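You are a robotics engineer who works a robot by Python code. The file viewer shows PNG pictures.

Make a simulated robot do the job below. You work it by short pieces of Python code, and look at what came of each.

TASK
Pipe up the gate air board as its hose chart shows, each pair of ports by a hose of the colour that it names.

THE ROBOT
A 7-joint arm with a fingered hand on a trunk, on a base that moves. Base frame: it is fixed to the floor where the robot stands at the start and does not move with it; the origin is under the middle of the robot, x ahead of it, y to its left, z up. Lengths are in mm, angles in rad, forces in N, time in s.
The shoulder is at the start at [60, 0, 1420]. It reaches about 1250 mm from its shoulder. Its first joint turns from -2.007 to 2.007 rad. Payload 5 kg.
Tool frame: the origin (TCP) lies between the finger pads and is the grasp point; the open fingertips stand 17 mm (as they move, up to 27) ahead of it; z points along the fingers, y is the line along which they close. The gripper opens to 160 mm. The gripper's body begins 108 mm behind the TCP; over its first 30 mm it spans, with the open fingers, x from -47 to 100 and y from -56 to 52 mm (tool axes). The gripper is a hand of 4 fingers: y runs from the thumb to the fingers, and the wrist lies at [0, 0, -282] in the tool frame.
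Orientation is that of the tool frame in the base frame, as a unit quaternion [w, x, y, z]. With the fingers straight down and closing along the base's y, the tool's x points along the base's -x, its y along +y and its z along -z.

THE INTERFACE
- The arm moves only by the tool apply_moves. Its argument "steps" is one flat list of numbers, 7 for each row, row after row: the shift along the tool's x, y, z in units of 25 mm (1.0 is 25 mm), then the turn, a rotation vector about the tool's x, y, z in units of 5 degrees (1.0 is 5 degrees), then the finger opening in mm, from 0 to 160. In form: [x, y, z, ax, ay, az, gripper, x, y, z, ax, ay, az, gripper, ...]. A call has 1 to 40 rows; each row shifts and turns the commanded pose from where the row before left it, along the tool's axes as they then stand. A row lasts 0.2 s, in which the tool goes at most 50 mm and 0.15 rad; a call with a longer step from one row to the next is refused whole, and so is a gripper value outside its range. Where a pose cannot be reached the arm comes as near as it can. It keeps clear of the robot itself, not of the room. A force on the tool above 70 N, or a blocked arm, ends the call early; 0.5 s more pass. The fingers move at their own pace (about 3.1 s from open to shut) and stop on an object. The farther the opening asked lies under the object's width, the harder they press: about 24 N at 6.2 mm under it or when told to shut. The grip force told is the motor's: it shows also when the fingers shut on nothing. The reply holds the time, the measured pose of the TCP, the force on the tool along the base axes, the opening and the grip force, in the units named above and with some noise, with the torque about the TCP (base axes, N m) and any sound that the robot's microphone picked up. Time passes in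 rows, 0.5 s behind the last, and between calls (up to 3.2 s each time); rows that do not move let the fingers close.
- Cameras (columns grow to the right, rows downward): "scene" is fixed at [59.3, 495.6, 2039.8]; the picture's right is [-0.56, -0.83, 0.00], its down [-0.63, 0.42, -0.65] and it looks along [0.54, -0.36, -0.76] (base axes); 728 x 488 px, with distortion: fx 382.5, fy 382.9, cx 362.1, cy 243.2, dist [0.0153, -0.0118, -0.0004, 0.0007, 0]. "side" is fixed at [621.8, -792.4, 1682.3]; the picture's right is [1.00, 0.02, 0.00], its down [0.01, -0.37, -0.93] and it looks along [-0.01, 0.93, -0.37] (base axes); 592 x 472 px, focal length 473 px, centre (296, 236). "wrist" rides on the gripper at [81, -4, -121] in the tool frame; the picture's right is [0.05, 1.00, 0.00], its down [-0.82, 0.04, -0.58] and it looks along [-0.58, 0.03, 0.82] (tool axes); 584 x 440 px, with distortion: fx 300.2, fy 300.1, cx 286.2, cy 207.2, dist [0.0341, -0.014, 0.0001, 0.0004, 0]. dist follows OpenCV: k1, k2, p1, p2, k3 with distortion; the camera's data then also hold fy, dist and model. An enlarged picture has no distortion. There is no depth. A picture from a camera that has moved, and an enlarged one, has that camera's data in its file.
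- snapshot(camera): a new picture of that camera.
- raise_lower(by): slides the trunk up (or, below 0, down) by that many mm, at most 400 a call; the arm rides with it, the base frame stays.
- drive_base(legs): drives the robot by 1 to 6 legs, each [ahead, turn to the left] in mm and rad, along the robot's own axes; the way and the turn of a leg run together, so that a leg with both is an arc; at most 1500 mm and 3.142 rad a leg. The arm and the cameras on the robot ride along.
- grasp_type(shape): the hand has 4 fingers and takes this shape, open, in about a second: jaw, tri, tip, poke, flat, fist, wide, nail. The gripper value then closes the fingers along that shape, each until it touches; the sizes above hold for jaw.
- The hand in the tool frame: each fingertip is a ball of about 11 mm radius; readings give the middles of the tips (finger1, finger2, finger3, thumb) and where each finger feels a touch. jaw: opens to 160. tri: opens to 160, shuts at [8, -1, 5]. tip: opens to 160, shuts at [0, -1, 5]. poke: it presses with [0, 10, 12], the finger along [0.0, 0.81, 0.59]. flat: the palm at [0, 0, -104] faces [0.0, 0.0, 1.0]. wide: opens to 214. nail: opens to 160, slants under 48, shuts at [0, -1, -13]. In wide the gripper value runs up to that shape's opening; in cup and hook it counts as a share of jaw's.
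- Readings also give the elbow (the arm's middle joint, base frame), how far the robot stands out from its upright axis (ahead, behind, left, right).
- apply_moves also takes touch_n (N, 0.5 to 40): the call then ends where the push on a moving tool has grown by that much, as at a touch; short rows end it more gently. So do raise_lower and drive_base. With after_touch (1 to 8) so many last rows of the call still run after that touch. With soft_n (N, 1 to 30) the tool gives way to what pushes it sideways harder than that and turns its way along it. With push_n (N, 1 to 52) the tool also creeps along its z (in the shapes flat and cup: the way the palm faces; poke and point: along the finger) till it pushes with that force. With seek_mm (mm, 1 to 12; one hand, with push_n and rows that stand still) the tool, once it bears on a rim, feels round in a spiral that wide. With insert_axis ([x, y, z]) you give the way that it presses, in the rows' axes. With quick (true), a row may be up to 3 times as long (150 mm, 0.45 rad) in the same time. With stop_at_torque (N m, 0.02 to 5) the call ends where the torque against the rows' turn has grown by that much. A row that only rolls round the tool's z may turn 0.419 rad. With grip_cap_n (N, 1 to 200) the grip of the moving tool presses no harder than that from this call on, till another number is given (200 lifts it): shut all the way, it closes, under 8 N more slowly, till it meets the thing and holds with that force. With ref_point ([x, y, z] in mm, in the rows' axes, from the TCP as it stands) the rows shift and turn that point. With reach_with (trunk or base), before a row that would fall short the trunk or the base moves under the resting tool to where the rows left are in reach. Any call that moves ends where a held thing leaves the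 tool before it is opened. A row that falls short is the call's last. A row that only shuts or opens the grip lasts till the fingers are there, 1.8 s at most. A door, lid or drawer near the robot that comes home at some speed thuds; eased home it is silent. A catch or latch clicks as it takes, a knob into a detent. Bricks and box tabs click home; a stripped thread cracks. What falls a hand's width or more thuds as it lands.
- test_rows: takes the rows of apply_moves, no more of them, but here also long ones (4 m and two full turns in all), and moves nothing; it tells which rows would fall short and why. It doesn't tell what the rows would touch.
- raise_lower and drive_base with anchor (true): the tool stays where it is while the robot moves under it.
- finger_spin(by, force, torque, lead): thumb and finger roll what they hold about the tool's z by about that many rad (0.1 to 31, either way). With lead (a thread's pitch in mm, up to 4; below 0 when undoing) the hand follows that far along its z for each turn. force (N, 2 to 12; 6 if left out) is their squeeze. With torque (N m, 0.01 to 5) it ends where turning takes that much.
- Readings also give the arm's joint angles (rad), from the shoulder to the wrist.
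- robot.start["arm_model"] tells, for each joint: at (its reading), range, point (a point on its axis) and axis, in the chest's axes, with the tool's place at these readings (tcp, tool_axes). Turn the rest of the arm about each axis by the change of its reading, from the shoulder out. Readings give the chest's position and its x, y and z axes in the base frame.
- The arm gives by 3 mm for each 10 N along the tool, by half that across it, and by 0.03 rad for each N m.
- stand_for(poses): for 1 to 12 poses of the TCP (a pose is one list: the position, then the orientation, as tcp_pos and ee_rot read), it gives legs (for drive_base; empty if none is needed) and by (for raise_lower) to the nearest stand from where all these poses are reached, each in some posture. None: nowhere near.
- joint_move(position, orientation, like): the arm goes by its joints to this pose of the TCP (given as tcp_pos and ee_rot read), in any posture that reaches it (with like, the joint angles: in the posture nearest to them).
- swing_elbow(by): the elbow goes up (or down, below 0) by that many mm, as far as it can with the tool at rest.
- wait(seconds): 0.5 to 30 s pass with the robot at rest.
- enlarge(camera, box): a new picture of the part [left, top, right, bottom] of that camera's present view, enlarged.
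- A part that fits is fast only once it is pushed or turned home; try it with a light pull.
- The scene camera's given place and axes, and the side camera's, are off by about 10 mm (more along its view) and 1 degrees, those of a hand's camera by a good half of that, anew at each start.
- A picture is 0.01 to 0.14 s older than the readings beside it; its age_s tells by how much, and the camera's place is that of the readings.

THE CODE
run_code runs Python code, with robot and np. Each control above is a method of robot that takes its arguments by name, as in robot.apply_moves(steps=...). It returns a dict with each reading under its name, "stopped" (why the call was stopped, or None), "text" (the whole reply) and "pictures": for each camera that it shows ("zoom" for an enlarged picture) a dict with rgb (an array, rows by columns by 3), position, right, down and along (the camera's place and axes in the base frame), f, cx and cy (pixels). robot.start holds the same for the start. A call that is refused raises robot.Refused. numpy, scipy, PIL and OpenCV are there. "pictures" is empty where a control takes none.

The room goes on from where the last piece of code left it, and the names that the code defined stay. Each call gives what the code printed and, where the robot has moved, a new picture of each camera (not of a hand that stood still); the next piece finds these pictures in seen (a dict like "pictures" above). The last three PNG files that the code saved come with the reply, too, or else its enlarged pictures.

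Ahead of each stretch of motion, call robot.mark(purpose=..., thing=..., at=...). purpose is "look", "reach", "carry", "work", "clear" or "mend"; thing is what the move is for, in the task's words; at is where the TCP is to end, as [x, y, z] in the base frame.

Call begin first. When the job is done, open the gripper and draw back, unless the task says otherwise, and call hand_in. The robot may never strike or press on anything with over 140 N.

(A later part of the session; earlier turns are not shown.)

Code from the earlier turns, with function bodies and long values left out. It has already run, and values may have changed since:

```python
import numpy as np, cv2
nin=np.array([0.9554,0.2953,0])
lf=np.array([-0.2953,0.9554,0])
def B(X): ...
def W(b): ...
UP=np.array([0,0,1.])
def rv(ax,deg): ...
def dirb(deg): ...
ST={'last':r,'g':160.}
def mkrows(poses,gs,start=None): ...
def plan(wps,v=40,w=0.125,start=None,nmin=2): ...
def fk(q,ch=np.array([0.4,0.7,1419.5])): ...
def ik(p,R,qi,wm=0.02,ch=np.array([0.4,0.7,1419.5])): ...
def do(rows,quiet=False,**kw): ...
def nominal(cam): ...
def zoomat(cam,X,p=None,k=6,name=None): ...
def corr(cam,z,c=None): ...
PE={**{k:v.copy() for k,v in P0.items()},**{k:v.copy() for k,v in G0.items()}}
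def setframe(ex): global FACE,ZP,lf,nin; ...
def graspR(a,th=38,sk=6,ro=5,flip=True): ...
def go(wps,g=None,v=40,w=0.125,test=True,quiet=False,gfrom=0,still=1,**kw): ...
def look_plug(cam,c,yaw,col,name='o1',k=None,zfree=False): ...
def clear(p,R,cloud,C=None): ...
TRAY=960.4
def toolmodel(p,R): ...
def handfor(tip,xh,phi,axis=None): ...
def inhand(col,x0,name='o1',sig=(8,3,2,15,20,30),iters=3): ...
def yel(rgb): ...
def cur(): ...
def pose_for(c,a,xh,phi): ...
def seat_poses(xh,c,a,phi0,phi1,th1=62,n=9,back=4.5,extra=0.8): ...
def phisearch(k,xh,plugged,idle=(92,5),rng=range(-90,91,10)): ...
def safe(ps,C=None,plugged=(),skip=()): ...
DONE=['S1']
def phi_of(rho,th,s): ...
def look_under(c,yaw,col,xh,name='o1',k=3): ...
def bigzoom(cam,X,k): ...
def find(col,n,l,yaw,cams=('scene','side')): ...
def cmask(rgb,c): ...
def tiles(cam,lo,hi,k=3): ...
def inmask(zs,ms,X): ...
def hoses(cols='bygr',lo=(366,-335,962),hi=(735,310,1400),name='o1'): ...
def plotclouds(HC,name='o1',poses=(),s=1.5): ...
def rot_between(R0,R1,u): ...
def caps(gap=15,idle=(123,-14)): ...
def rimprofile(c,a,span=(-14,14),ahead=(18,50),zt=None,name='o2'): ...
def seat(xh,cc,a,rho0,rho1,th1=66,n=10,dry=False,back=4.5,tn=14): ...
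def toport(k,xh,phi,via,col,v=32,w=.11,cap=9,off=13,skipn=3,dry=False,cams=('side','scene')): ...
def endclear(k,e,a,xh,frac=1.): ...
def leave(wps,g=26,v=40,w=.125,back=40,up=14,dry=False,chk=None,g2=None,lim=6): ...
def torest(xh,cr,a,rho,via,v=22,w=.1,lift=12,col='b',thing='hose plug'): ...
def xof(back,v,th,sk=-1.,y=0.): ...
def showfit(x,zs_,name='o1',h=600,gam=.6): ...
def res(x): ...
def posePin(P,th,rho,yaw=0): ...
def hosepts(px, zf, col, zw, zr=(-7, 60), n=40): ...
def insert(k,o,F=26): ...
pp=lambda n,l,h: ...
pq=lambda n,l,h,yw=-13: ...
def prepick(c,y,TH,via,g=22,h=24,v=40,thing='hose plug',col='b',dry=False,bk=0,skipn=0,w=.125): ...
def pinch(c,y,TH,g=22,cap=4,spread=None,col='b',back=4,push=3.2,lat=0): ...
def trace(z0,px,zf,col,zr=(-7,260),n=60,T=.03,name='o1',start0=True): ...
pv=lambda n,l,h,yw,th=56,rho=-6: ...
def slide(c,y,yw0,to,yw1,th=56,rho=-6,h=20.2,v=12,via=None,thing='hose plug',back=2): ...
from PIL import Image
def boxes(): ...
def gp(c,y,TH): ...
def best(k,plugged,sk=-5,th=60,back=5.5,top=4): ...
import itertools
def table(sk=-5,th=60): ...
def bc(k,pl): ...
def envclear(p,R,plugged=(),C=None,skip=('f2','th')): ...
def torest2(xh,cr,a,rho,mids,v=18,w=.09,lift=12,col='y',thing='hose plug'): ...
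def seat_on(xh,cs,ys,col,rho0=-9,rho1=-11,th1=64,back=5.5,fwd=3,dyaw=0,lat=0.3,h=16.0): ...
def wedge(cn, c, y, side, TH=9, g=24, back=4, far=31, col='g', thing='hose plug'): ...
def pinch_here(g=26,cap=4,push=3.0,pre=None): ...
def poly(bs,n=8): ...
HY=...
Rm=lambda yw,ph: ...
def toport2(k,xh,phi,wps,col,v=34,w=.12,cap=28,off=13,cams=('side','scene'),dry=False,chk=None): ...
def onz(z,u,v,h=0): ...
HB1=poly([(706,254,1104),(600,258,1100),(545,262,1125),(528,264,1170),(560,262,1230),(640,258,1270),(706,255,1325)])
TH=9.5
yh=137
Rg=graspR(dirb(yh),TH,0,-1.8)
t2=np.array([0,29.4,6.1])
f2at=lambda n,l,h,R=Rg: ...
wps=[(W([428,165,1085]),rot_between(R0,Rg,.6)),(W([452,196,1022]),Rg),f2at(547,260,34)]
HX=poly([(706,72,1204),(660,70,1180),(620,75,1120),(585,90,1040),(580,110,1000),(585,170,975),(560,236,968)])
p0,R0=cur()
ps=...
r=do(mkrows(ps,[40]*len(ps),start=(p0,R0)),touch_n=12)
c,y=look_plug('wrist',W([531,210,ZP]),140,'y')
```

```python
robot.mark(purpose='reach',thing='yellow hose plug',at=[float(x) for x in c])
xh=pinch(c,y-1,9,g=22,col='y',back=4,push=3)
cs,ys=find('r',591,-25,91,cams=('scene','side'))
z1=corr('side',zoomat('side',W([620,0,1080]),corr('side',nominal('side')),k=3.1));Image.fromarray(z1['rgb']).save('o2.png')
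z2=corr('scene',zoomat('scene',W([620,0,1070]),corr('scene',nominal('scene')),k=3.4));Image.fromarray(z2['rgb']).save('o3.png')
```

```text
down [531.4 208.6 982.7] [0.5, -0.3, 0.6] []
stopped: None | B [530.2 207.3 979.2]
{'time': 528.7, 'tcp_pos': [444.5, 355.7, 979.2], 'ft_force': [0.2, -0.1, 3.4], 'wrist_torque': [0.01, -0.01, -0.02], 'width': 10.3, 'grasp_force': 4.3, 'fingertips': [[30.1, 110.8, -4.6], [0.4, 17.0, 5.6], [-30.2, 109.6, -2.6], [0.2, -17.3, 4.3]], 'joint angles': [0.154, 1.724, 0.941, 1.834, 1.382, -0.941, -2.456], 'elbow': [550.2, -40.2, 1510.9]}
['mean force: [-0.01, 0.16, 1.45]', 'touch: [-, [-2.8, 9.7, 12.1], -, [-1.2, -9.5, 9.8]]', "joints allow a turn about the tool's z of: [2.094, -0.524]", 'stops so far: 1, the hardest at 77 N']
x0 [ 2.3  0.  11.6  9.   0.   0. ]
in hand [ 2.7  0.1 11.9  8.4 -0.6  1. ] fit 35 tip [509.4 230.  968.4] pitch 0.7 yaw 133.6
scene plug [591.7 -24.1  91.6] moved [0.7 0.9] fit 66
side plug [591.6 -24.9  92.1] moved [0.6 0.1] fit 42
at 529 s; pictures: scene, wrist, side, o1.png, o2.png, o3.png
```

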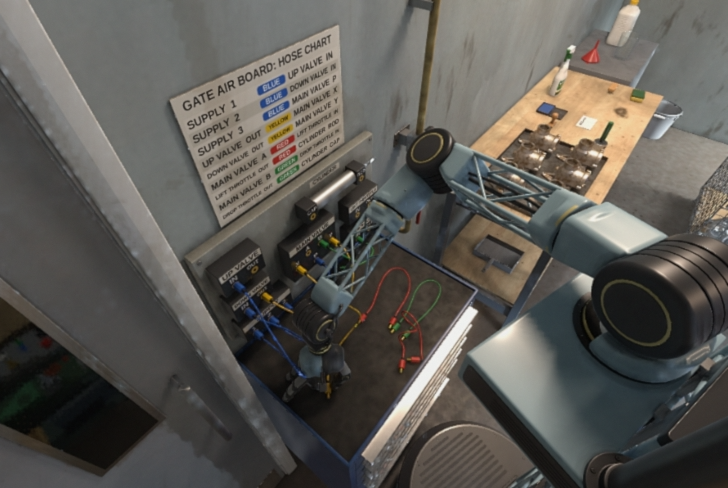

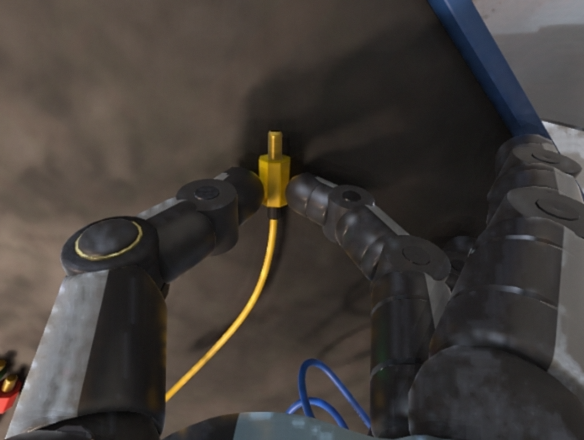

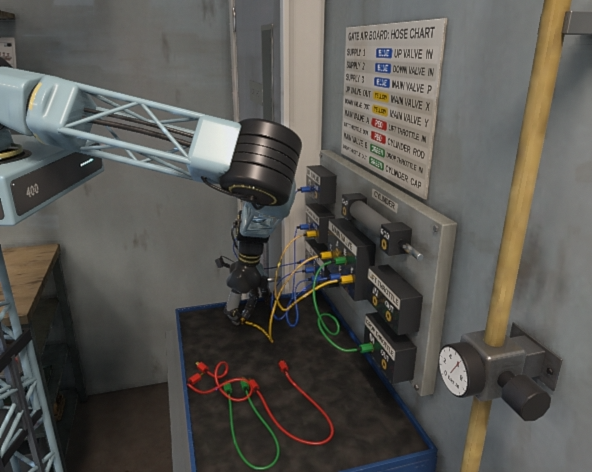

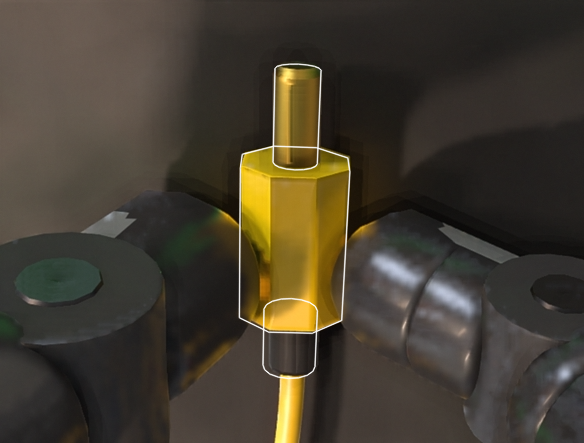

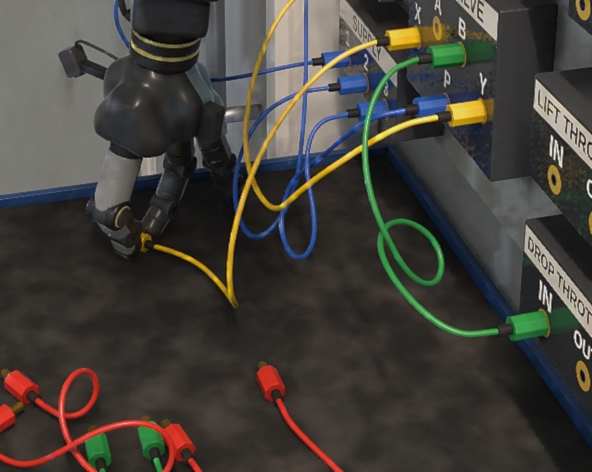

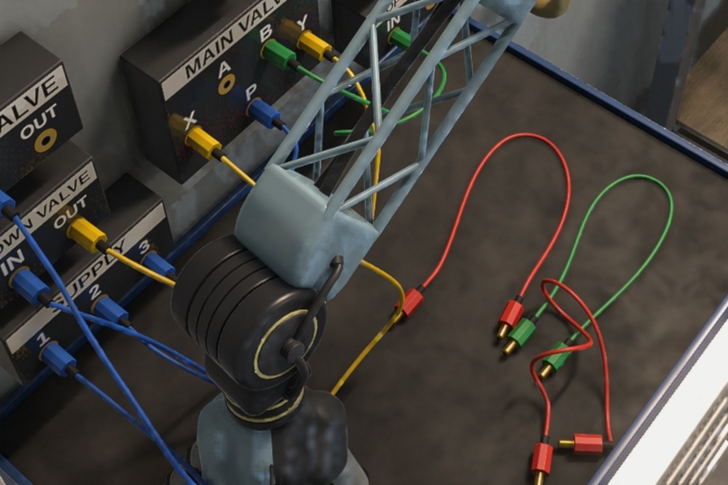

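```python
a=dirb(92);xh=np.array([2.6,0,11.7,8.5,-.8,0])
xh2=torest2(xh,cs+dirb(ys)*2+UP*16.4,a,-9,[([492,168,1008],.15,0),([480,50,1018],.65,0),([535,-22,1014],.95,0)],v=26,col='y',thing='yellow hose plug')
if xh2 is not None: cs,ys=look_under(cs,ys,'r',xh2,name='o2')
```

```text
tilts [9, 9, 9, 9, 8, 8, 8, 8, 7, 7, 7, 8, 8, 8, 8, 8, 8, 8] f3 low [1.5, 6.5, 10.5, 13.5, 22.2, 31.0, 37.2, 42.8, 47.7, 51.4, 53.5, 54.5, 54.7, 54.0, 49.4, 45.6, 44.2, 44.2]
18 min 0 (3.7, 'f1/rimL')
not moved every row is in reach
fingertips at the last pose, as now bent (base frame): [[664.0, 212.0, 1028.0], [586.0, 156.0, 999.0], [684.0, 156.0, 1018.0], [555.0, 145.0, 996.0]]
at 529 s; pictures: scene, wrist, side
```

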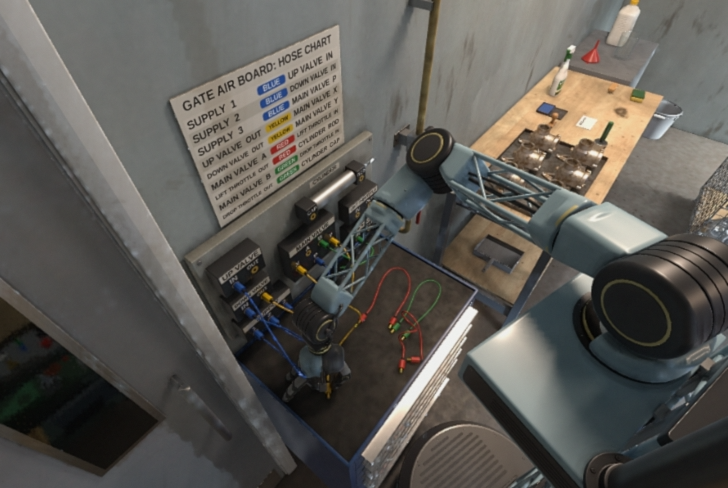

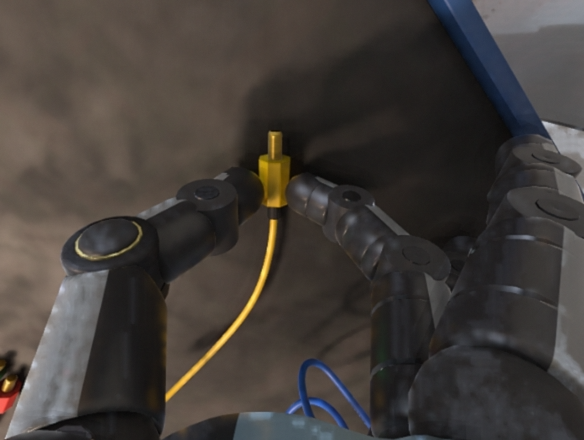

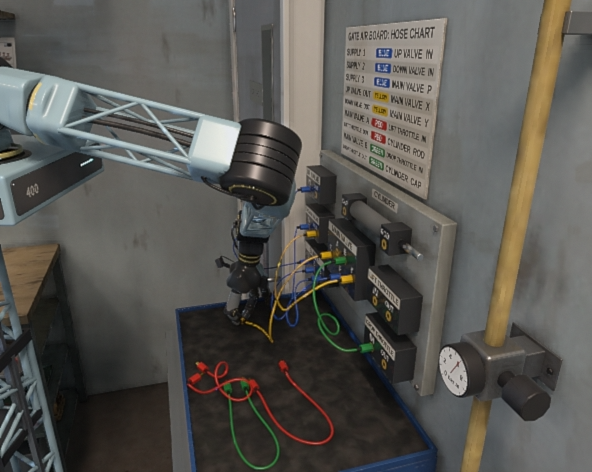

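```python
def torest2(xh,cr,a,rho,mids,v=18,w=.09,lift=12,col='y',thing='hose plug',dry=False):
    p,R=cur();ph,Rh=pose_for(cr+UP*7,a,xh,rho)
    w2=[(W(b),rot_between(R,Rh,u)@rv(np.array([0,1.,0]),t)) for b,u,t in mids]+[(ph,Rh)]
    ps=plan([(p+UP*lift,R)],v=6)[:-1];ps+=plan(w2,v=v,w=w,start=ps[-1]);ps+=[ps[-1]]
    C={k:v_ for k,v_ in caps(idle=(107,-2)).items() if k in('cam','palm','f1')};sf=safe(ps,C,DONE);i=2+int(np.argmin([x[0] for x in sf[2:]]));print(len(ps),'min',i,sf[i])
    xs=xh.copy();xs[4]=-2.5;sp,_=seat_poses(xs,cr,a,phi_of(rho,xs[3],xs[4]),phi_of(rho-2,65,xs[4]),th1=65,n=10,back=5.8)
    t=robot.test_rows(steps=mkrows(ps+sp,[0]*(len(ps)+10),start=(p,R)))['text'];rows=mkrows(ps,[0]*len(ps),start=(p,R))
    if dry or not t.startswith('every') or sf[i][0]<6: print('not moved',t[:300]);return None
    robot.mark(purpose='carry',thing=thing+': onto a rest to deepen the grip',at=[float(x) for x in ph])
    r=do(rows)
    if r['stopped']: return None
    return inhand(col,xh,sig=(4,2,2,10,8,30))
xh2=torest2(xh,cs+dirb(ys)*2+UP*16.4,a,-9,[([492,168,1008],.15,0),([480,50,1018],.65,0),([535,-22,1014],.95,0)],v=26,col='y',thing='yellow hose plug')
if xh2 is not None: cs,ys=look_under(cs,ys,'r',xh2,name='o2')
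```

```text
18 min 2 (11.7, 'f1/rimL')
stopped: None | B [ 589.5  -27.6 1002.2]
{'time': 532.4, 'tcp_pos': [571.0, 149.1, 1002.2], 'ft_force': [0.4, 0.1, -0.4], 'wrist_torque': [-0.01, 0.04, -0.02], 'width': 10.3, 'grasp_force': 4.1, 'fingertips': [[30.3, 105.7, -0.8], [0.4, 17.0, 5.6], [-30.2, 109.6, -2.6], [0.2, -17.3, 4.3]], 'joint angles': [0.663, 1.667, 0.885, 1.984, 1.049, -0.801, -1.936], 'elbow': [471.1, -277.0, 1539.2]}
['touch: [-, [-1.1, 8.5, 7.8], -, [-1.1, -7.5, 9.5]]', "joints allow a turn about the tool's z of: [0.698, -4.538]", 'stops so far: 1, the hardest at 77 N']
in hand [ 2.8  0.4 12.   8.2 -1.8 -0.5] fit 52 tip [592.    3.  991.9] pitch 0.4 yaw 93.2
under [593.4 -26.3  91.2] moved [ 1.7 -2.1] fit 19 held [592.5 -23.8 991.8]
at 533 s; pictures: scene, wrist, side, o1.png, o2.png
```

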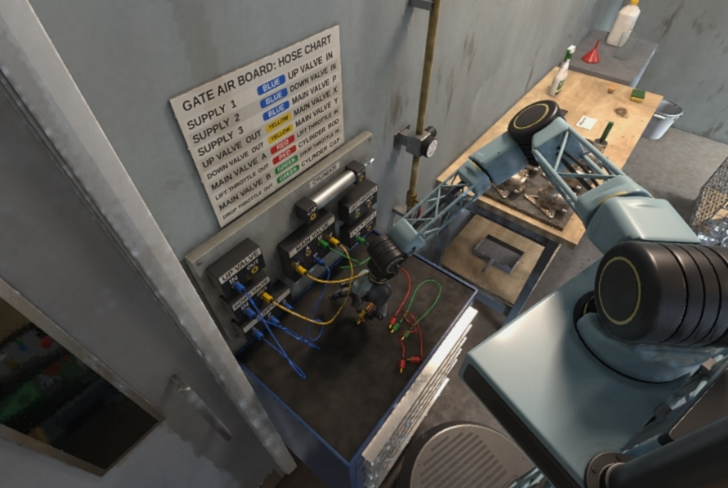

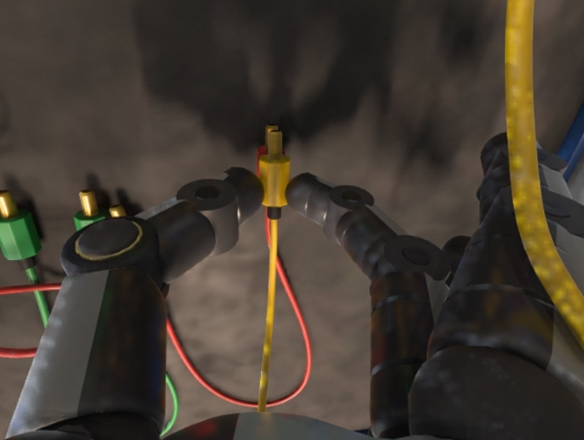

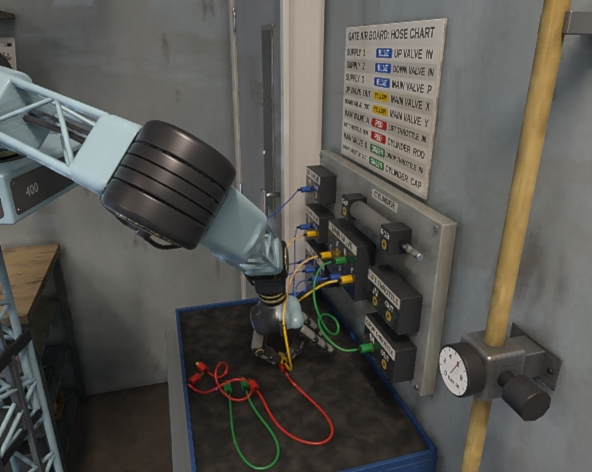

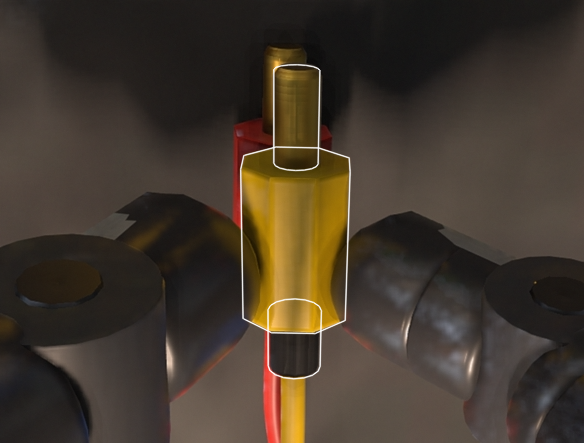

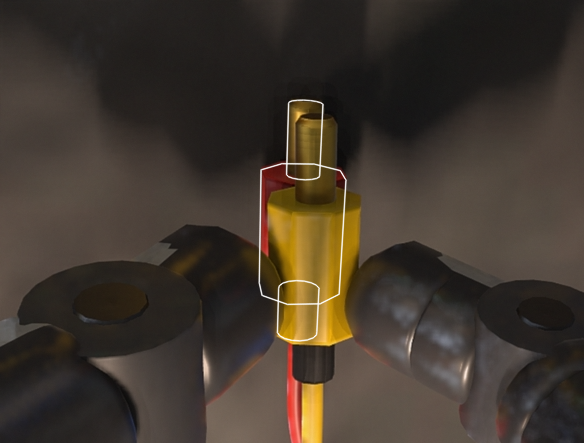

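```python
x2=seat_on(xh2,cs,ys,'y',dyaw=0,back=5.8,th1=64,lat=0)
z1=corr('side',zoomat('side',W([620,-40,1080]),corr('side',nominal('side')),k=3.1));Image.fromarray(z1['rgb']).save('o2.png')
z2=corr('scene',zoomat('scene',W([620,-30,1070]),corr('scene',nominal('scene')),k=3.4));Image.fromarray(z2['rgb']).save('o3.png')
```

```text
low {'f2': 16.0, 'th': 7.7, 'f1': 68.4, 'f3': 15.2, 'cam': 107.7, 'palm': 21.6} env (np.float64(21.4), 'palm', 'tray') (np.float64(49.0), 'f1', 'tray')
stopped: None | B [593.7 -29.7 985.1]
{'time': 537.3, 'tcp_pos': [575.6, 148.3, 985.1], 'ft_force': [-0.2, 7.9, 3.2], 'wrist_torque': [-1.26, -0.2, 0.56], 'width': 8.8, 'grasp_force': 1.5, 'fingertips': [[30.0, 116.7, -9.5], [0.0, 14.1, 6.2], [-29.5, 115.6, -8.1], [0.2, -17.3, 4.3]], 'joint angles': [0.377, 1.602, 0.239, 1.494, 0.86, 0.934, -1.571], 'elbow': [525.5, -172.4, 1558.8]}
['touch: [-, [0.0, 7.8, 4.2], -, [-0.1, -8.6, 5.7]]', "joints allow a turn about the tool's z of: [4.712, -1.92]", 'stops so far: 1, the hardest at 77 N']
in hand [ 0.3  0.2  7.5 62.  -6.5  4.5] fit 45 tip [589.6   2.1 981. ] pitch -0.9 yaw 96.6
at 538 s; pictures: scene, wrist, side, o1.png, o2.png, o3.png
```

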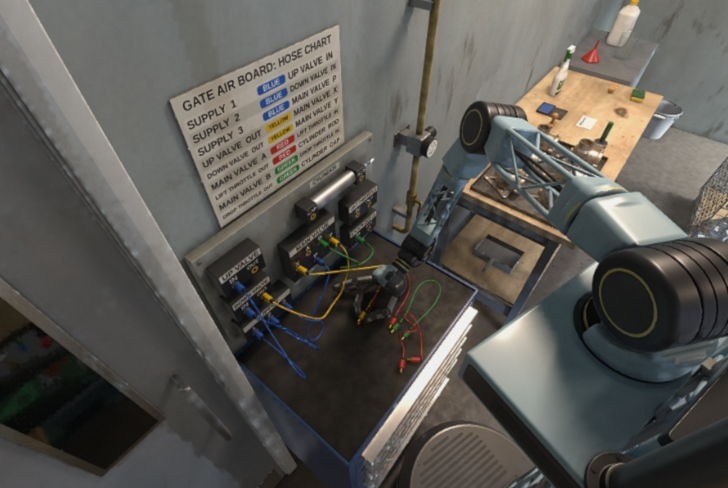

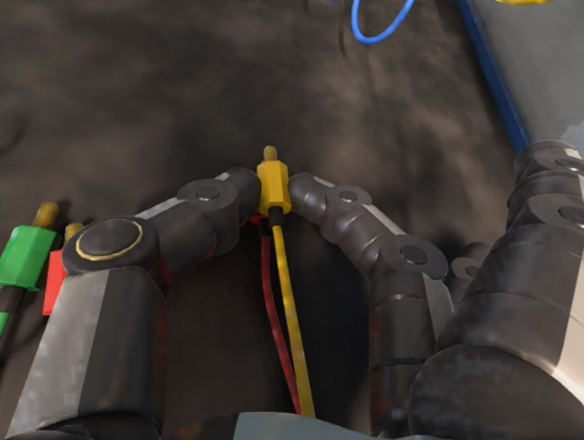

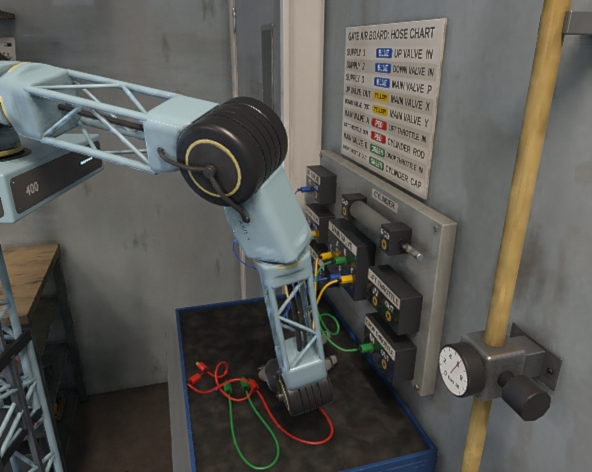

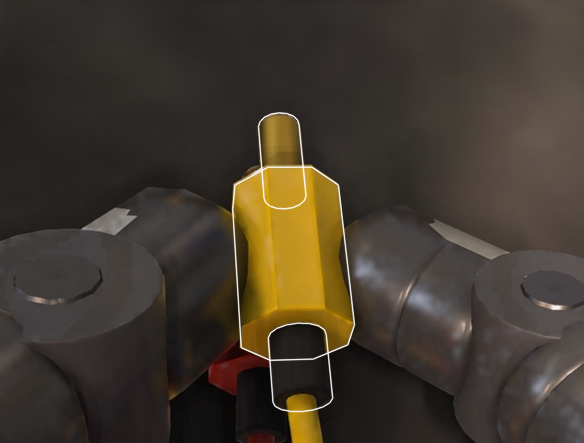

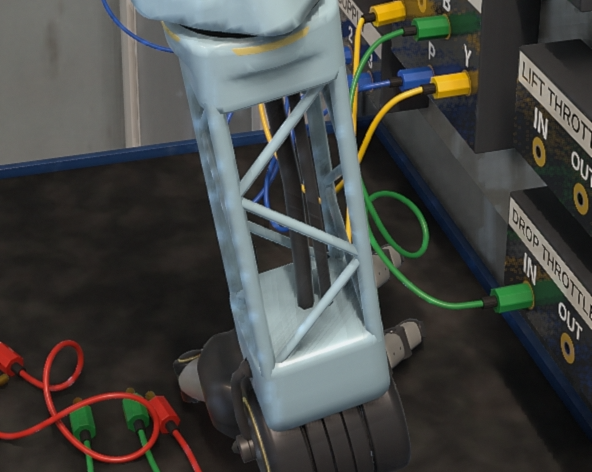

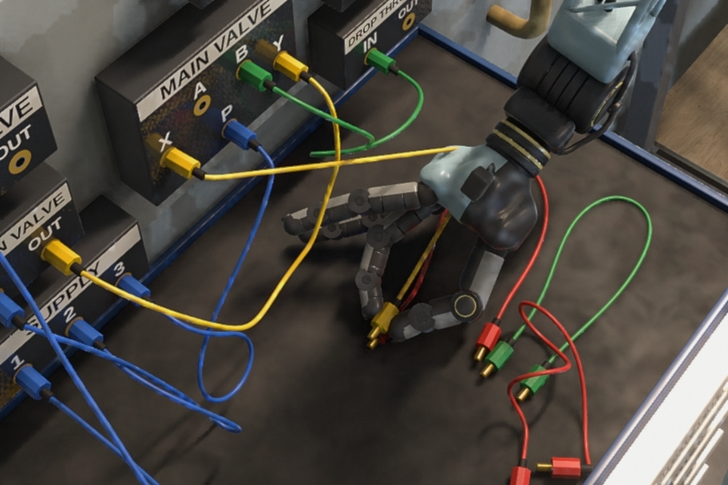

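```python
xh=x2.copy();p0,R0=cur()
phisearch('UO',xh,DONE,idle=(94,4.5),rng=range(0,76,5))
phi=50;pi,Ri=handfor(PE['UO']-nin*13,xh,phi)
wps=[(p0+W([-6,14,20]),R0),(W([535,25,1045]),rot_between(R0,Ri,.05)),(W([500,85,1140]),rot_between(R0,Ri,.3)),(W([545,160,1265]),rot_between(R0,Ri,.7)),(W([630,192,1324]),rot_between(R0,Ri,.97))]
o=toport2('UO',xh,phi,wps,'y',chk=np.vstack([HY,HB1]),v=36,dry=True)
```

```text
UO 0:9(th/UI) 5:12(th/UI) 10:12(f1/main) 15:7(f1/main) 20:4(f1/main) 25:5(f1/main) 30:8(f1/main) 35:11(f1/main) 40:15(f1/main) 45:17(f3/DO) 50:9(f3/DO) 55:4(f3/DO) 60:2(f3/DO) 65:3(f3/DO) 70:1(f1/down) 75:-3(f1/down)
22 min 21 (19.6, 'f3/DO') [10.0, 28.5, 44.5, 60.3, 76.3, 93.4, 105.7, 106.4, 99.8, 93.6, 89.1, 86.5, 85.8, 86.9, 89.1, 89.3, 87.8, 84.9, 65.8, 42.1, 24.6, 19.6]
hose [87.3, 62.8, 31.3, 5.4, -3.7, 16.4, 21.5, 23.6, 29.6, 39.7, 52.6, 60.5, 62.8, 64.1, 64.7, 63.4, 61.5, 57.1, 47.9, 28.9, 23.0, 21.3]
would fall short: row 20, 21 (row 20: joint 5 at its end (1 is at the shoulder); short by 18.0 mm and 0.035 rad; another posture of the arm reaches the last pose; with reach_with the robot looks for a
at 538 s; pictures: scene, wrist, side
```

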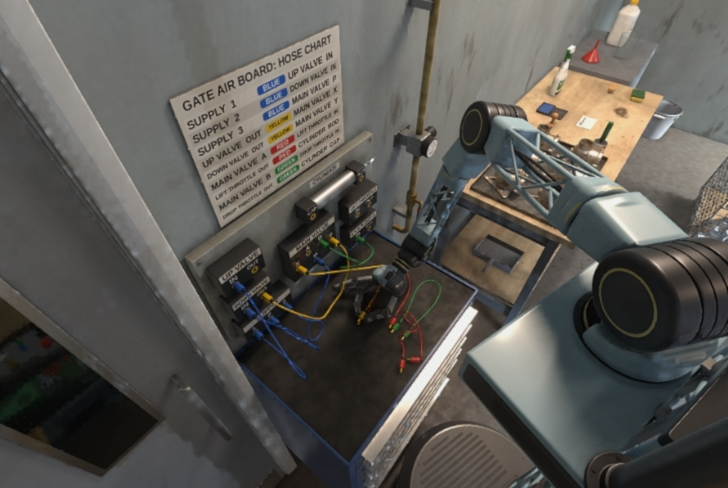

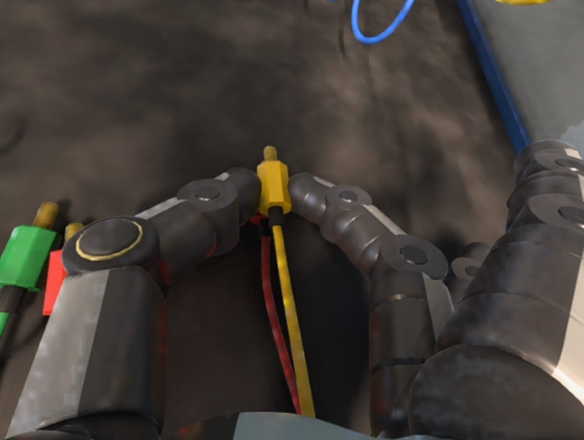

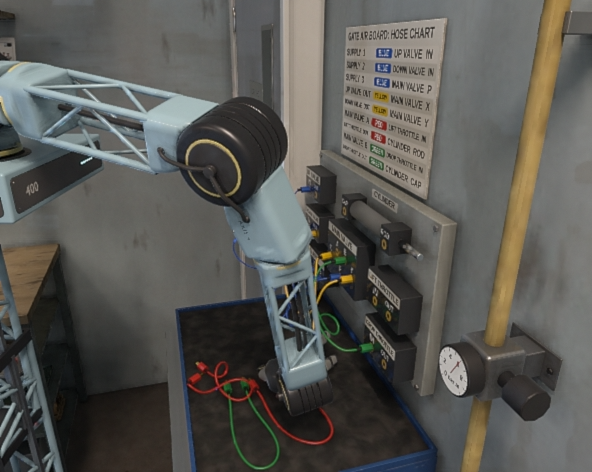

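```python
Rm=lambda yw,ph:handfor(np.zeros(3),xh,ph,axis=dirb(yw))[1]
def tryp(k,xh,phi,wps,v=36,w=.12):
    pi,Ri=handfor(PE[k]-nin*13,xh,phi);ps=plan(list(wps)+[(pi-nin*22,Ri),(pi,Ri)],v,w)+[(pi+nin*30,Ri)]
    t=robot.test_rows(steps=mkrows(ps,[0]*len(ps)))['text'];return len(ps),t[:110].replace('\n',' ')
for phi in (43,8):
  for nm,mid in {'A':[(W([532,25,1045]),Rm(92,-16)),(W([495,85,1140]),Rm(66,-5)),(W([545,160,1265]),Rm(27,phi*.5))],
               'B':[(W([532,25,1045]),Rm(90,-20)),(W([500,80,1140]),Rm(55,-20)),(W([560,160,1265]),Rm(15,0))],
               'C':[(W([532,25,1045]),Rm(85,-14)),(W([510,70,1110]),Rm(45,-8)),(W([560,150,1240]),Rm(12,phi*.4))]}.items():
    wps=[(p0+W([-6,14,20]),R0)]+mid+[(W([632,192,1324]),Rm(1,phi-2))]
    print(phi,nm,tryp('UO',xh,phi,wps))
```

```text
43 A (23, 'would fall short: row 18, 19, 20, 21, 23 (row 18: joint 4, 5 at its end (1 is at the shoulder); short by 13.0 ')
43 B (25, 'would fall short: row 14, 15 (row 14: joint 4 at its end (1 is at the shoulder); short by 27.0 mm and 0.122 ra')
43 C (23, 'would fall short: row 16, 17, 18, 19, 20, 21, 23 (row 16: joint 4, 5 at its end (1 is at the shoulder); short ')
8 A (21, 'would fall short: row 13, 14, 15, 17, 18, 19, 21 (row 13: joint 4 at its end (1 is at the shoulder); short by ')
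8 B (22, 'would fall short: row 14, 15, 16, 17, 18, 19, 20, 21, 22 (row 14: joint 4 at its end (1 is at the shoulder); s')
8 C (22, "would fall short: row 15, 16, 17, 18, 19, 20, 21, 22 (row 15: the arm would meet the robot's body; short by 29")
at 538 s; pictures: scene, wrist, side
```

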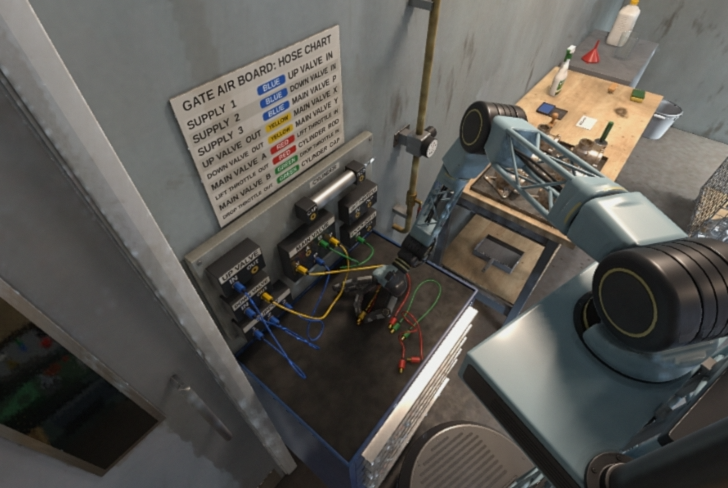

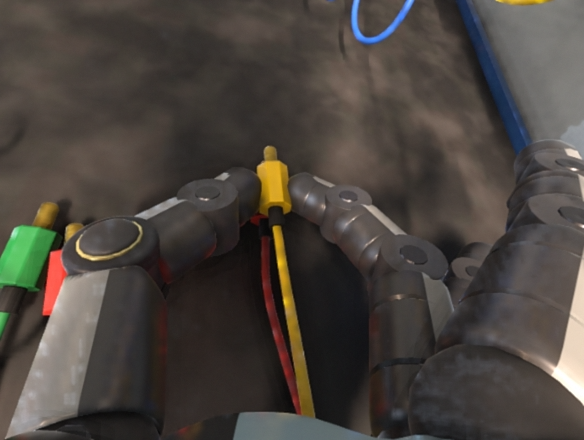

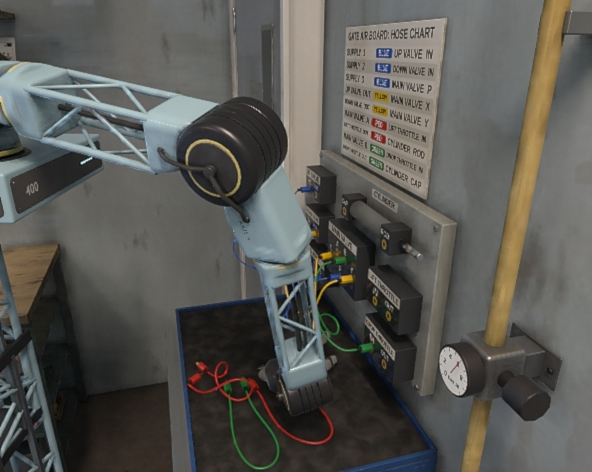

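```python
phi=43;ok=None
for m3 in [((585,165,1262),(20,5)),((595,168,1262),(16,5)),((590,170,1250),(22,0)),((600,175,1265),(22,8)),((605,180,1260),(14,10))]:
    wps=[(p0+W([-6,14,20]),R0),(W([530,25,1045]),Rm(90,-20)),(W([505,80,1140]),Rm(55,-20)),(W(m3[0]),Rm(*m3[1])),(W([645,193,1322]),Rm(1,phi-4))]
    t=tryp('UO',xh,phi,wps);print(m3,t)
    if t[1].startswith('every'): ok=wps;break
if ok: o=toport2('UO',xh,phi,ok,'y',chk=np.vstack([HY,HB1]),v=36)
```

```text
((585, 165, 1262), (20, 5)) (24, 'would fall short: row 15, 17, 18, 19, 20, 22, 24 (row 15: joint 4, 5 at its end (1 is at the shoulder); short ')
((595, 168, 1262), (16, 5)) (25, 'would fall short: row 15, 16, 25 (row 15: joint 5 at its end (1 is at the shoulder); short by 11.0 mm and 0.05')
((590, 170, 1250), (22, 0)) (24, 'would fall short: row 14, 15, 18, 20, 22, 24 (row 14: joint 5 at its end (1 is at the shoulder); short by 15.0')
((600, 175, 1265), (22, 8)) (24, 'would fall short: row 15, 16, 17, 18, 19, 20, 22, 24 (row 15: joint 5 at its end (1 is at the shoulder); short')
((605, 180, 1260), (14, 10)) (24, 'would fall short: row 15, 16 (row 15: joint 5 at its end (1 is at the shoulder); short by 9.0 mm and 0.052 rad')
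at 538 s; pictures: scene, wrist, side
```

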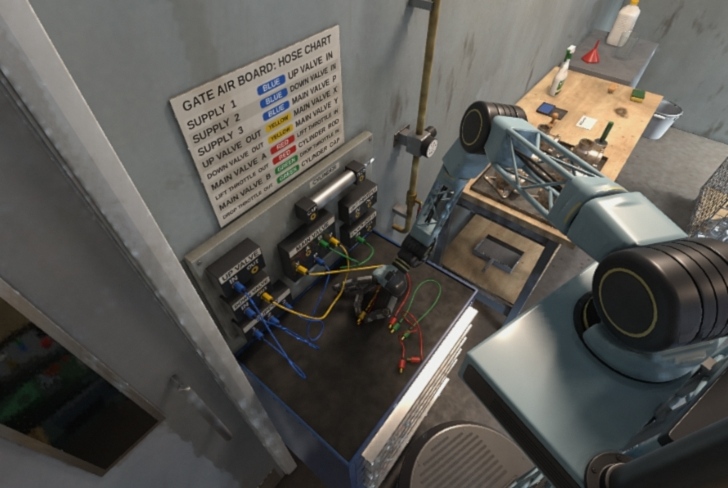

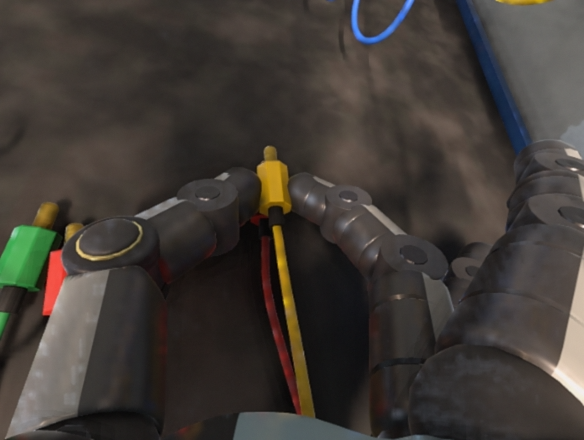

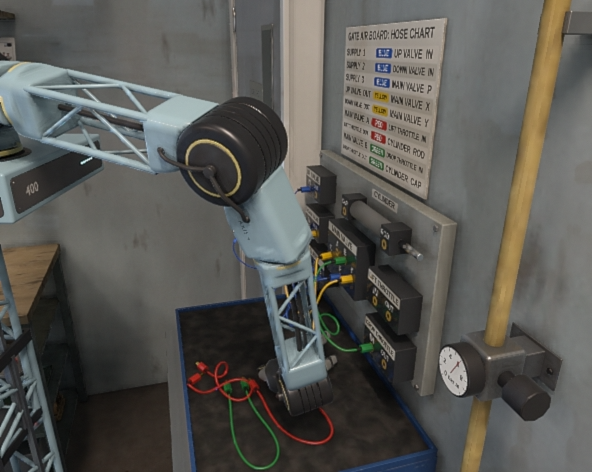

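```python
rng=np.random.default_rng(1);good=[];HH=np.vstack([HY,HB1])
for it in range(70):
    m2=(rng.uniform(470,520),rng.uniform(10,100),rng.uniform(1110,1200));o2=(rng.uniform(35,75),rng.uniform(-45,5))
    m3=(rng.uniform(560,610),rng.uniform(120,185),rng.uniform(1240,1300));o3=(rng.uniform(0,25),rng.uniform(-15,30))
    wps=[(p0+W([-6,14,20]),R0),(W([525,20,1048]),Rm(90,-20)),(W(m2),Rm(*o2)),(W(m3),Rm(*o3)),(W([645,193,1322]),Rm(1,phi-4))]
    t=tryp('UO',xh,phi,wps)
    if t[1].startswith('every'):
        hc=min(min(clear(a_,b_,HH,caps(idle=(94,4.5))).values()) for a_,b_ in plan(wps,36,.12));good.append((t[0],hc,wps));print(t[0],hc,np.round(m2),np.round(o2),np.round(m3),np.round(o3))
print(len(good))
```

```text
0
at 538 s; pictures: scene, wrist, side
```

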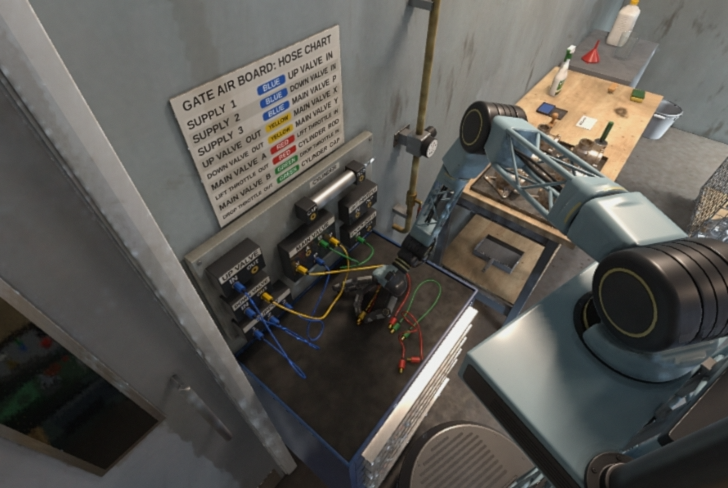

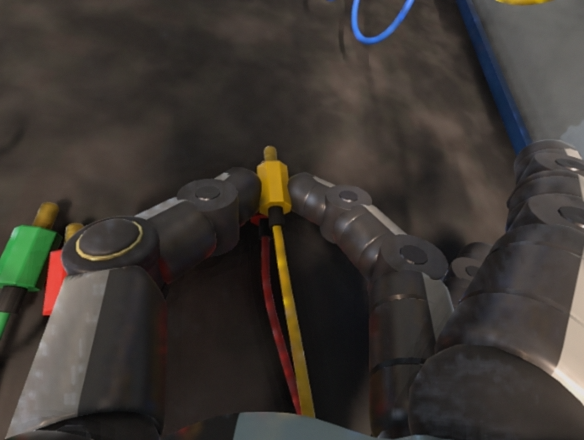

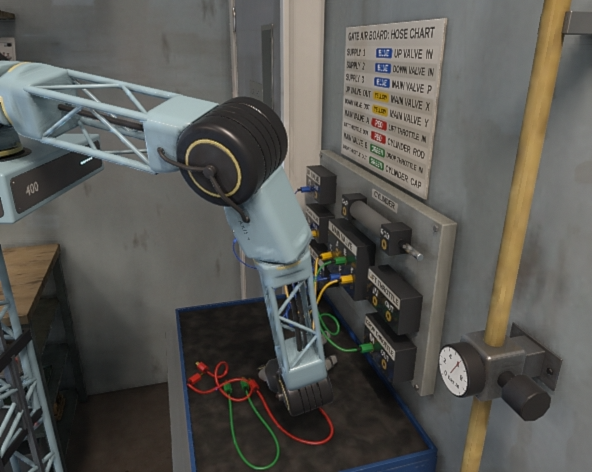

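```python
Rp=lambda yw,ph,pt:Rm(yw,ph)@rv(np.array([0,1.,0]),-pt)
print(np.degrees(np.arcsin(Rp(90,-16,30)[2,0])))
good=[]
for pt1,pt2,y2_,pt3 in itertools.product((35,50),(35,50),(70,50),(20,)):
    wps=[(p0+W([-5,12,22]),Rp(96,-16,8)),(W([535,22,1055]),Rp(92,-16,pt1)),(W([505,85,1140]),Rp(y2_,-5,pt2)),(W([575,165,1260]),Rp(15,22,pt3)),(W([645,193,1322]),Rm(1,phi-3))]
    t=tryp('UO',xh,phi,wps);hc=min(min(clear(a_,b_,HH,caps(idle=(94,4.5))).values()) for a_,b_ in plan(wps,36,.12));print(pt1,pt2,y2_,hc,t)
    if t[1].startswith('every'): good.append((t[0],-hc,wps))
```

```text
32.353751516350115
35 35 70 -9.2 (28, 'would fall short: row 23, 24, 25 (row 23: joint 5 at its end (1 is at the shoulder); short by 9.0 mm and 0.052')
35 35 50 -11.3 (28, 'would fall short: row 23, 24, 25 (row 23: joint 5 at its end (1 is at the shoulder); short by 8.0 mm and 0.052')
35 50 70 -9.2 (30, 'would fall short: row 25, 26, 27 (row 25: joint 5 at its end (1 is at the shoulder); short by 9.0 mm and 0.052')
35 50 50 -11.4 (30, 'would fall short: row 25, 26, 27 (row 25: joint 5 at its end (1 is at the shoulder); short by 9.0 mm and 0.052')
50 35 70 -8.3 (31, 'would fall short: row 26, 27, 28 (row 26: joint 5 at its end (1 is at the shoulder); short by 8.0 mm and 0.052')
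50 35 50 -9.8 (31, 'would fall short: row 26, 27, 28 (row 26: joint 5 at its end (1 is at the shoulder); short by 10.0 mm and 0.07')
50 50 70 -10.4 (32, 'would fall short: row 27, 28, 29 (row 27: joint 5 at its end (1 is at the shoulder); short by 10.0 mm and 0.07')
50 50 50 -9.4 (32, "would fall short: row 27 (row 27: the arm would meet the robot's body; short by 9.0 mm and 0.052 rad; another ")
at 538 s; pictures: scene, wrist, side
```

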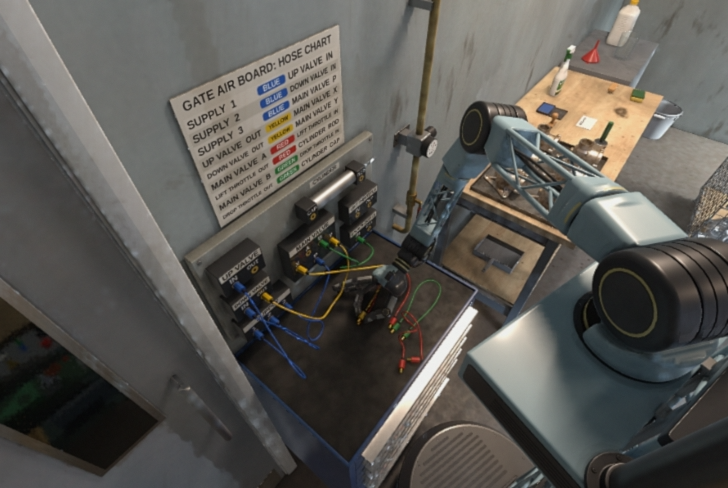

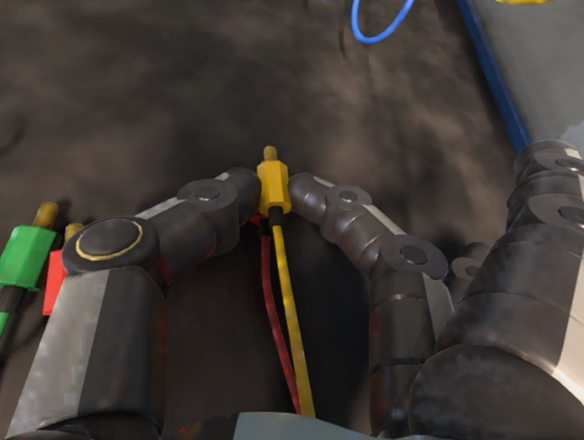

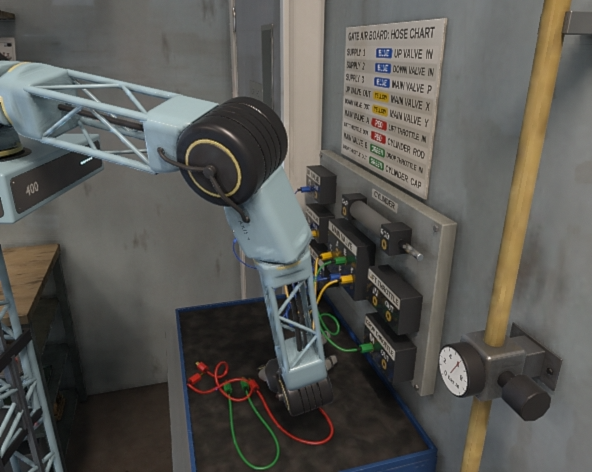

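```python
am=robot.start['arm_model'];print([j['range'] for j in am['joints']] if 'joints' in am else am)
q0=np.array(ST['last']['joint angles']);print(ST['last']['text'][-900:])
pe,Re=fk(q0)[:2];print(B(pe).round(1),B(p0).round(1))
```

```text
{'at': [0.32795, 0.1679, -0.25272, 1.5427, 0.04259, 1.43606, -2.15391], 'range': [[-1.95477, 1.95477], [-0.31416, 2.70526], [-2.56563, 2.56563], [0.03491, 2.56563], [-2.86234, 2.86234], [-2.00713, 2.00713], [-3.00197, 3.00197]], 'point': [[59.9, 0.0, -99.9], [59.9, 0.0, 0.1], [83.6, -8.1, 147.7], [174.5, -50.4, 485.3], [302.3, -132.5, 508.3], [561.6, -303.4, 466.3], [561.6, -303.4, 396.3]], 'axis': [[0.0, 0.0, -1.0], [0.322, 0.9467, 0.0], [0.1582, -0.0538, 0.9859], [0.5452, 0.8372, -0.0418], [0.8273, -0.5455, -0.134], [0.5505, 0.8349, 0.0003], [0.0004, 0.0001, -1.0]], 'slides': [False, False, False, False, False, False, False], 'tcp': [561.7, -303.4, 184.6], 'tool_axes': [[-1.0, -0.0002, -0.0004], [-0.0002, 1.0, 0.0001], [0.0004, 0.0001, -1.0]]}
time: 537.3
tcp_pos: [575.6, 148.3, 985.1]
ee_rot: [-0.367, 0.465, 0.716, 0.369]
ft_force: [-0.2, 7.9, 3.2]
wrist_torque: [-1.26, -0.2, 0.56]
width: 8.8
grasp_force: 1.5
shape: tip
fingertips: [[30.0, 116.7, -9.5], [0.0, 14.1, 6.2], [-29.5, 115.6, -8.1], [0.2, -17.3, 4.3]]
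touch: [-, [0.0, 7.8, 4.2], -, [-0.1, -8.6, 5.7]]
joint angles: [0.377, 1.602, 0.239, 1.494, 0.86, 0.934, -1.571]
elbow: [525.5, -172.4, 1558.8]
joints allow a turn about the tool's z of: [4.712, -1.92]
trunk travel left (down, up): [-968.0, 22.0]
robot x, y, heading: [0.6, 3.3, -0.005]
stands out: [711.0, 310.0, 350.0, 350.0]
chest position: [-0.7, 2.1, 1616.3]
chest axes: [[1.0, 0.0002, 0.0001], [-0.0002, 1.0, -0.0005], [-0.0001, 0.0005, 1.0]]
stops so far: 1, the hardest at 77 N
[ 446.6 -456.2 1604.1] [591.7 -30.3 984.8]
at 538 s; pictures: none, as the robot has not moved
```

```python
q0=np.array(am['at']);CH=np.array([-.7,2.1,1616.3]);qa=np.array(ST['last']['joint angles'])
print(B(fk(qa,CH)[0]).round(1),B(p0).round(1))
pi,Ri=handfor(PE['UO']-nin*50,xh,43)
for qi in ([.45,1.6,1.0,2.3,-.2,-1.3,.9],[.3,1.3,.6,2.3,-.3,-1.3,1.2],[.8,1.6,1.0,2.3,2.6,1.0,-2.]):
    qb,e_=ik(pi,Ri,np.array(qi),ch=CH);print(qb.round(2),round(e_,4))
qb,_=ik(pi,Ri,np.array([.45,1.6,1.0,2.3,-.2,-1.3,.9]),ch=CH)
def yawphi(R):
    a_=toolmodel(np.zeros(3),R)(xh)[1];yw=np.degrees(np.arctan2(a_@lf,a_@nin));pt=-np.degrees(np.arcsin(a_[2]));return round(yw),round(pt),round(np.degrees(np.arcsin(-R[2,1])))
for u in np.linspace(0,1,9):
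    p_,R_,_=fk(qa+(qb-qa)*u,CH);print(round(u,2),B(p_).round(),yawphi(R_))
```

```text
[592.3 -27.1 985. ] [591.7 -30.3 984.8]
[ 0.56  1.78  1.14  2.43 -0.12 -1.26  1.06] 0.0001
[ 0.56  1.78  1.14  2.43 -0.12 -1.26  1.06] 0.0001
[ 0.47  1.61  0.98  2.42  2.86  1.28 -1.79] 0.2493
0.0 [592. -27. 985.] (97, 1, -11)
0.12 [558.  30. 958.] (92, 5, 4)
0.25 [537.  82. 950.] (86, 11, 15)
0.38 [533. 128. 960.] (78, 17, 20)
0.5 [546. 167. 989.] (66, 21, 21)
0.62 [ 574.  197. 1042.] (51, 21, 22)
0.75 [ 609.  215. 1118.] (34, 15, 26)
0.88 [ 640.  216. 1215.] (17, 7, 37)
1.0 [ 658.  193. 1327.] (0, 0, 55)
at 538 s; pictures: none, as the robot has not moved
```

```python
def tryp2(k,xh,phi,wps,probe,v=36,w=.12):
    pi,Ri=handfor(PE[k]-nin*13,xh,phi);ps=plan(list(wps)+[(pi-nin*22,Ri),(pi,Ri)],v,w);n=len(ps)
    ps=ps+[(pi+nin*28,Ri)]+[handfor(PE[k]+nin*13,xh,f) for f in probe]
    if len(ps)>40: return n,'long'
    t=robot.test_rows(steps=mkrows(ps,[0]*len(ps)))['text'];return n,t[:100].replace('\n',' ')
good=[]
for it in range(120):
    o1=(rng.uniform(80,98),rng.uniform(-25,15),rng.uniform(5,45))
    m2=(rng.uniform(480,520),rng.uniform(50,130),rng.uniform(1080,1160));o2=(rng.uniform(35,80),rng.uniform(-25,40),rng.uniform(0,55))
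    m3=(rng.uniform(570,610),rng.uniform(150,195),rng.uniform(1210,1290));o3=(rng.uniform(0,25),rng.uniform(0,45),rng.uniform(0,30))
    wps=[(p0+W([-5,12,22]),Rp(96,-16,4)),(W([528,22,1052]),Rp(*o1)),(W(m2),Rp(*o2)),(W(m3),Rp(*o3)),(W([655,193,1322]),Rm(1,phi-3))]
    t=tryp2('UO',xh,phi,wps,[33,23,13])
    if t[1].startswith('every'):
        hc=min(min(clear(a_,b_,HH,caps(idle=(94,4.5))).values()) for a_,b_ in plan(wps,36,.12));good.append((t[0],hc,wps));print(len(good)-1,t[0],hc,np.round(o1),np.round(m2),np.round(o2),np.round(m3),np.round(o3))
print(len(good))
```

```text
0 31 1.3 [86. 12. 37.] [ 495.  119. 1105.] [ 51. -13.  53.] [ 602.  171. 1231.] [24. 18.  6.]
1 30 -3.4 [90. 14. 33.] [ 502.   87. 1117.] [ 66. -10.  39.] [ 590.  180. 1285.] [ 6. 18.  8.]
2 29 2.0 [92. 12. 19.] [ 497.   80. 1146.] [78. 29. 25.] [ 603.  183. 1252.] [ 5. 11. 21.]
3 28 8.1 [84. -2. 27.] [ 495.  110. 1091.] [52.  3. 52.] [ 597.  182. 1290.] [ 6. 27.  3.]
4 33 -6.8 [83.  3. 38.] [ 505.   96. 1143.] [78. 35. 44.] [ 587.  184. 1229.] [23. 13. 29.]
5 28 -0.1 [81.  4.  7.] [ 500.  100. 1092.] [ 71. -11.  26.] [ 580.  184. 1230.] [ 7.  1. 27.]
6 32 -7.4 [96. 12. 36.] [ 485.   95. 1129.] [75.  9. 34.] [ 599.  154. 1215.] [1. 5. 8.]
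7 29 16.3 [81. -1. 28.] [ 498.   51. 1122.] [ 41. -25.  44.] [ 606.  153. 1263.] [ 1. 26. 19.]
8 27 9.5 [86.  2. 13.] [ 500.   76. 1130.] [61. 20. 24.] [ 579.  151. 1258.] [ 6.  0. 11.]
9 29 -3.3 [89. -9. 32.] [ 504.   67. 1105.] [ 60. -11.  50.] [ 572.  189. 1288.] [15. 10. 24.]
10 32 -1.8 [83.  8. 43.] [ 489.   99. 1110.] [ 67. -21.  51.] [ 604.  156. 1261.] [ 8.  9. 25.]
11 29 -10.6 [88. -9.  8.] [ 511.  126. 1099.] [66. 14. 45.] [ 597.  159. 1221.] [ 8.  8. 18.]
12 30 3.4 [85. -9. 36.] [ 507.   93. 1110.] [48. 13. 44.] [ 584.  163. 1211.] [ 3.  6. 13.]
13 29 -8.6 [ 93. -16.  38.] [ 508.   60. 1122.] [ 38. -14.  17.] [ 598.  178. 1253.] [ 5. 13. 21.]
14 31 1.6 [82.  8. 43.] [ 509.   56. 1091.] [ 42. -19.  26.] [ 572.  186. 1243.] [ 5.  4. 17.]
15 31 -3.8 [96. 11. 34.] [ 514.   71. 1152.] [40. -5. 47.] [ 598.  192. 1278.] [ 5. 19. 30.]
16 32 -10.5 [96. -1. 44.] [ 504.   99. 1109.] [71.  5. 45.] [ 589.  183. 1263.] [10.  4.  7.]
17
at 538 s; pictures: scene, wrist, side
```

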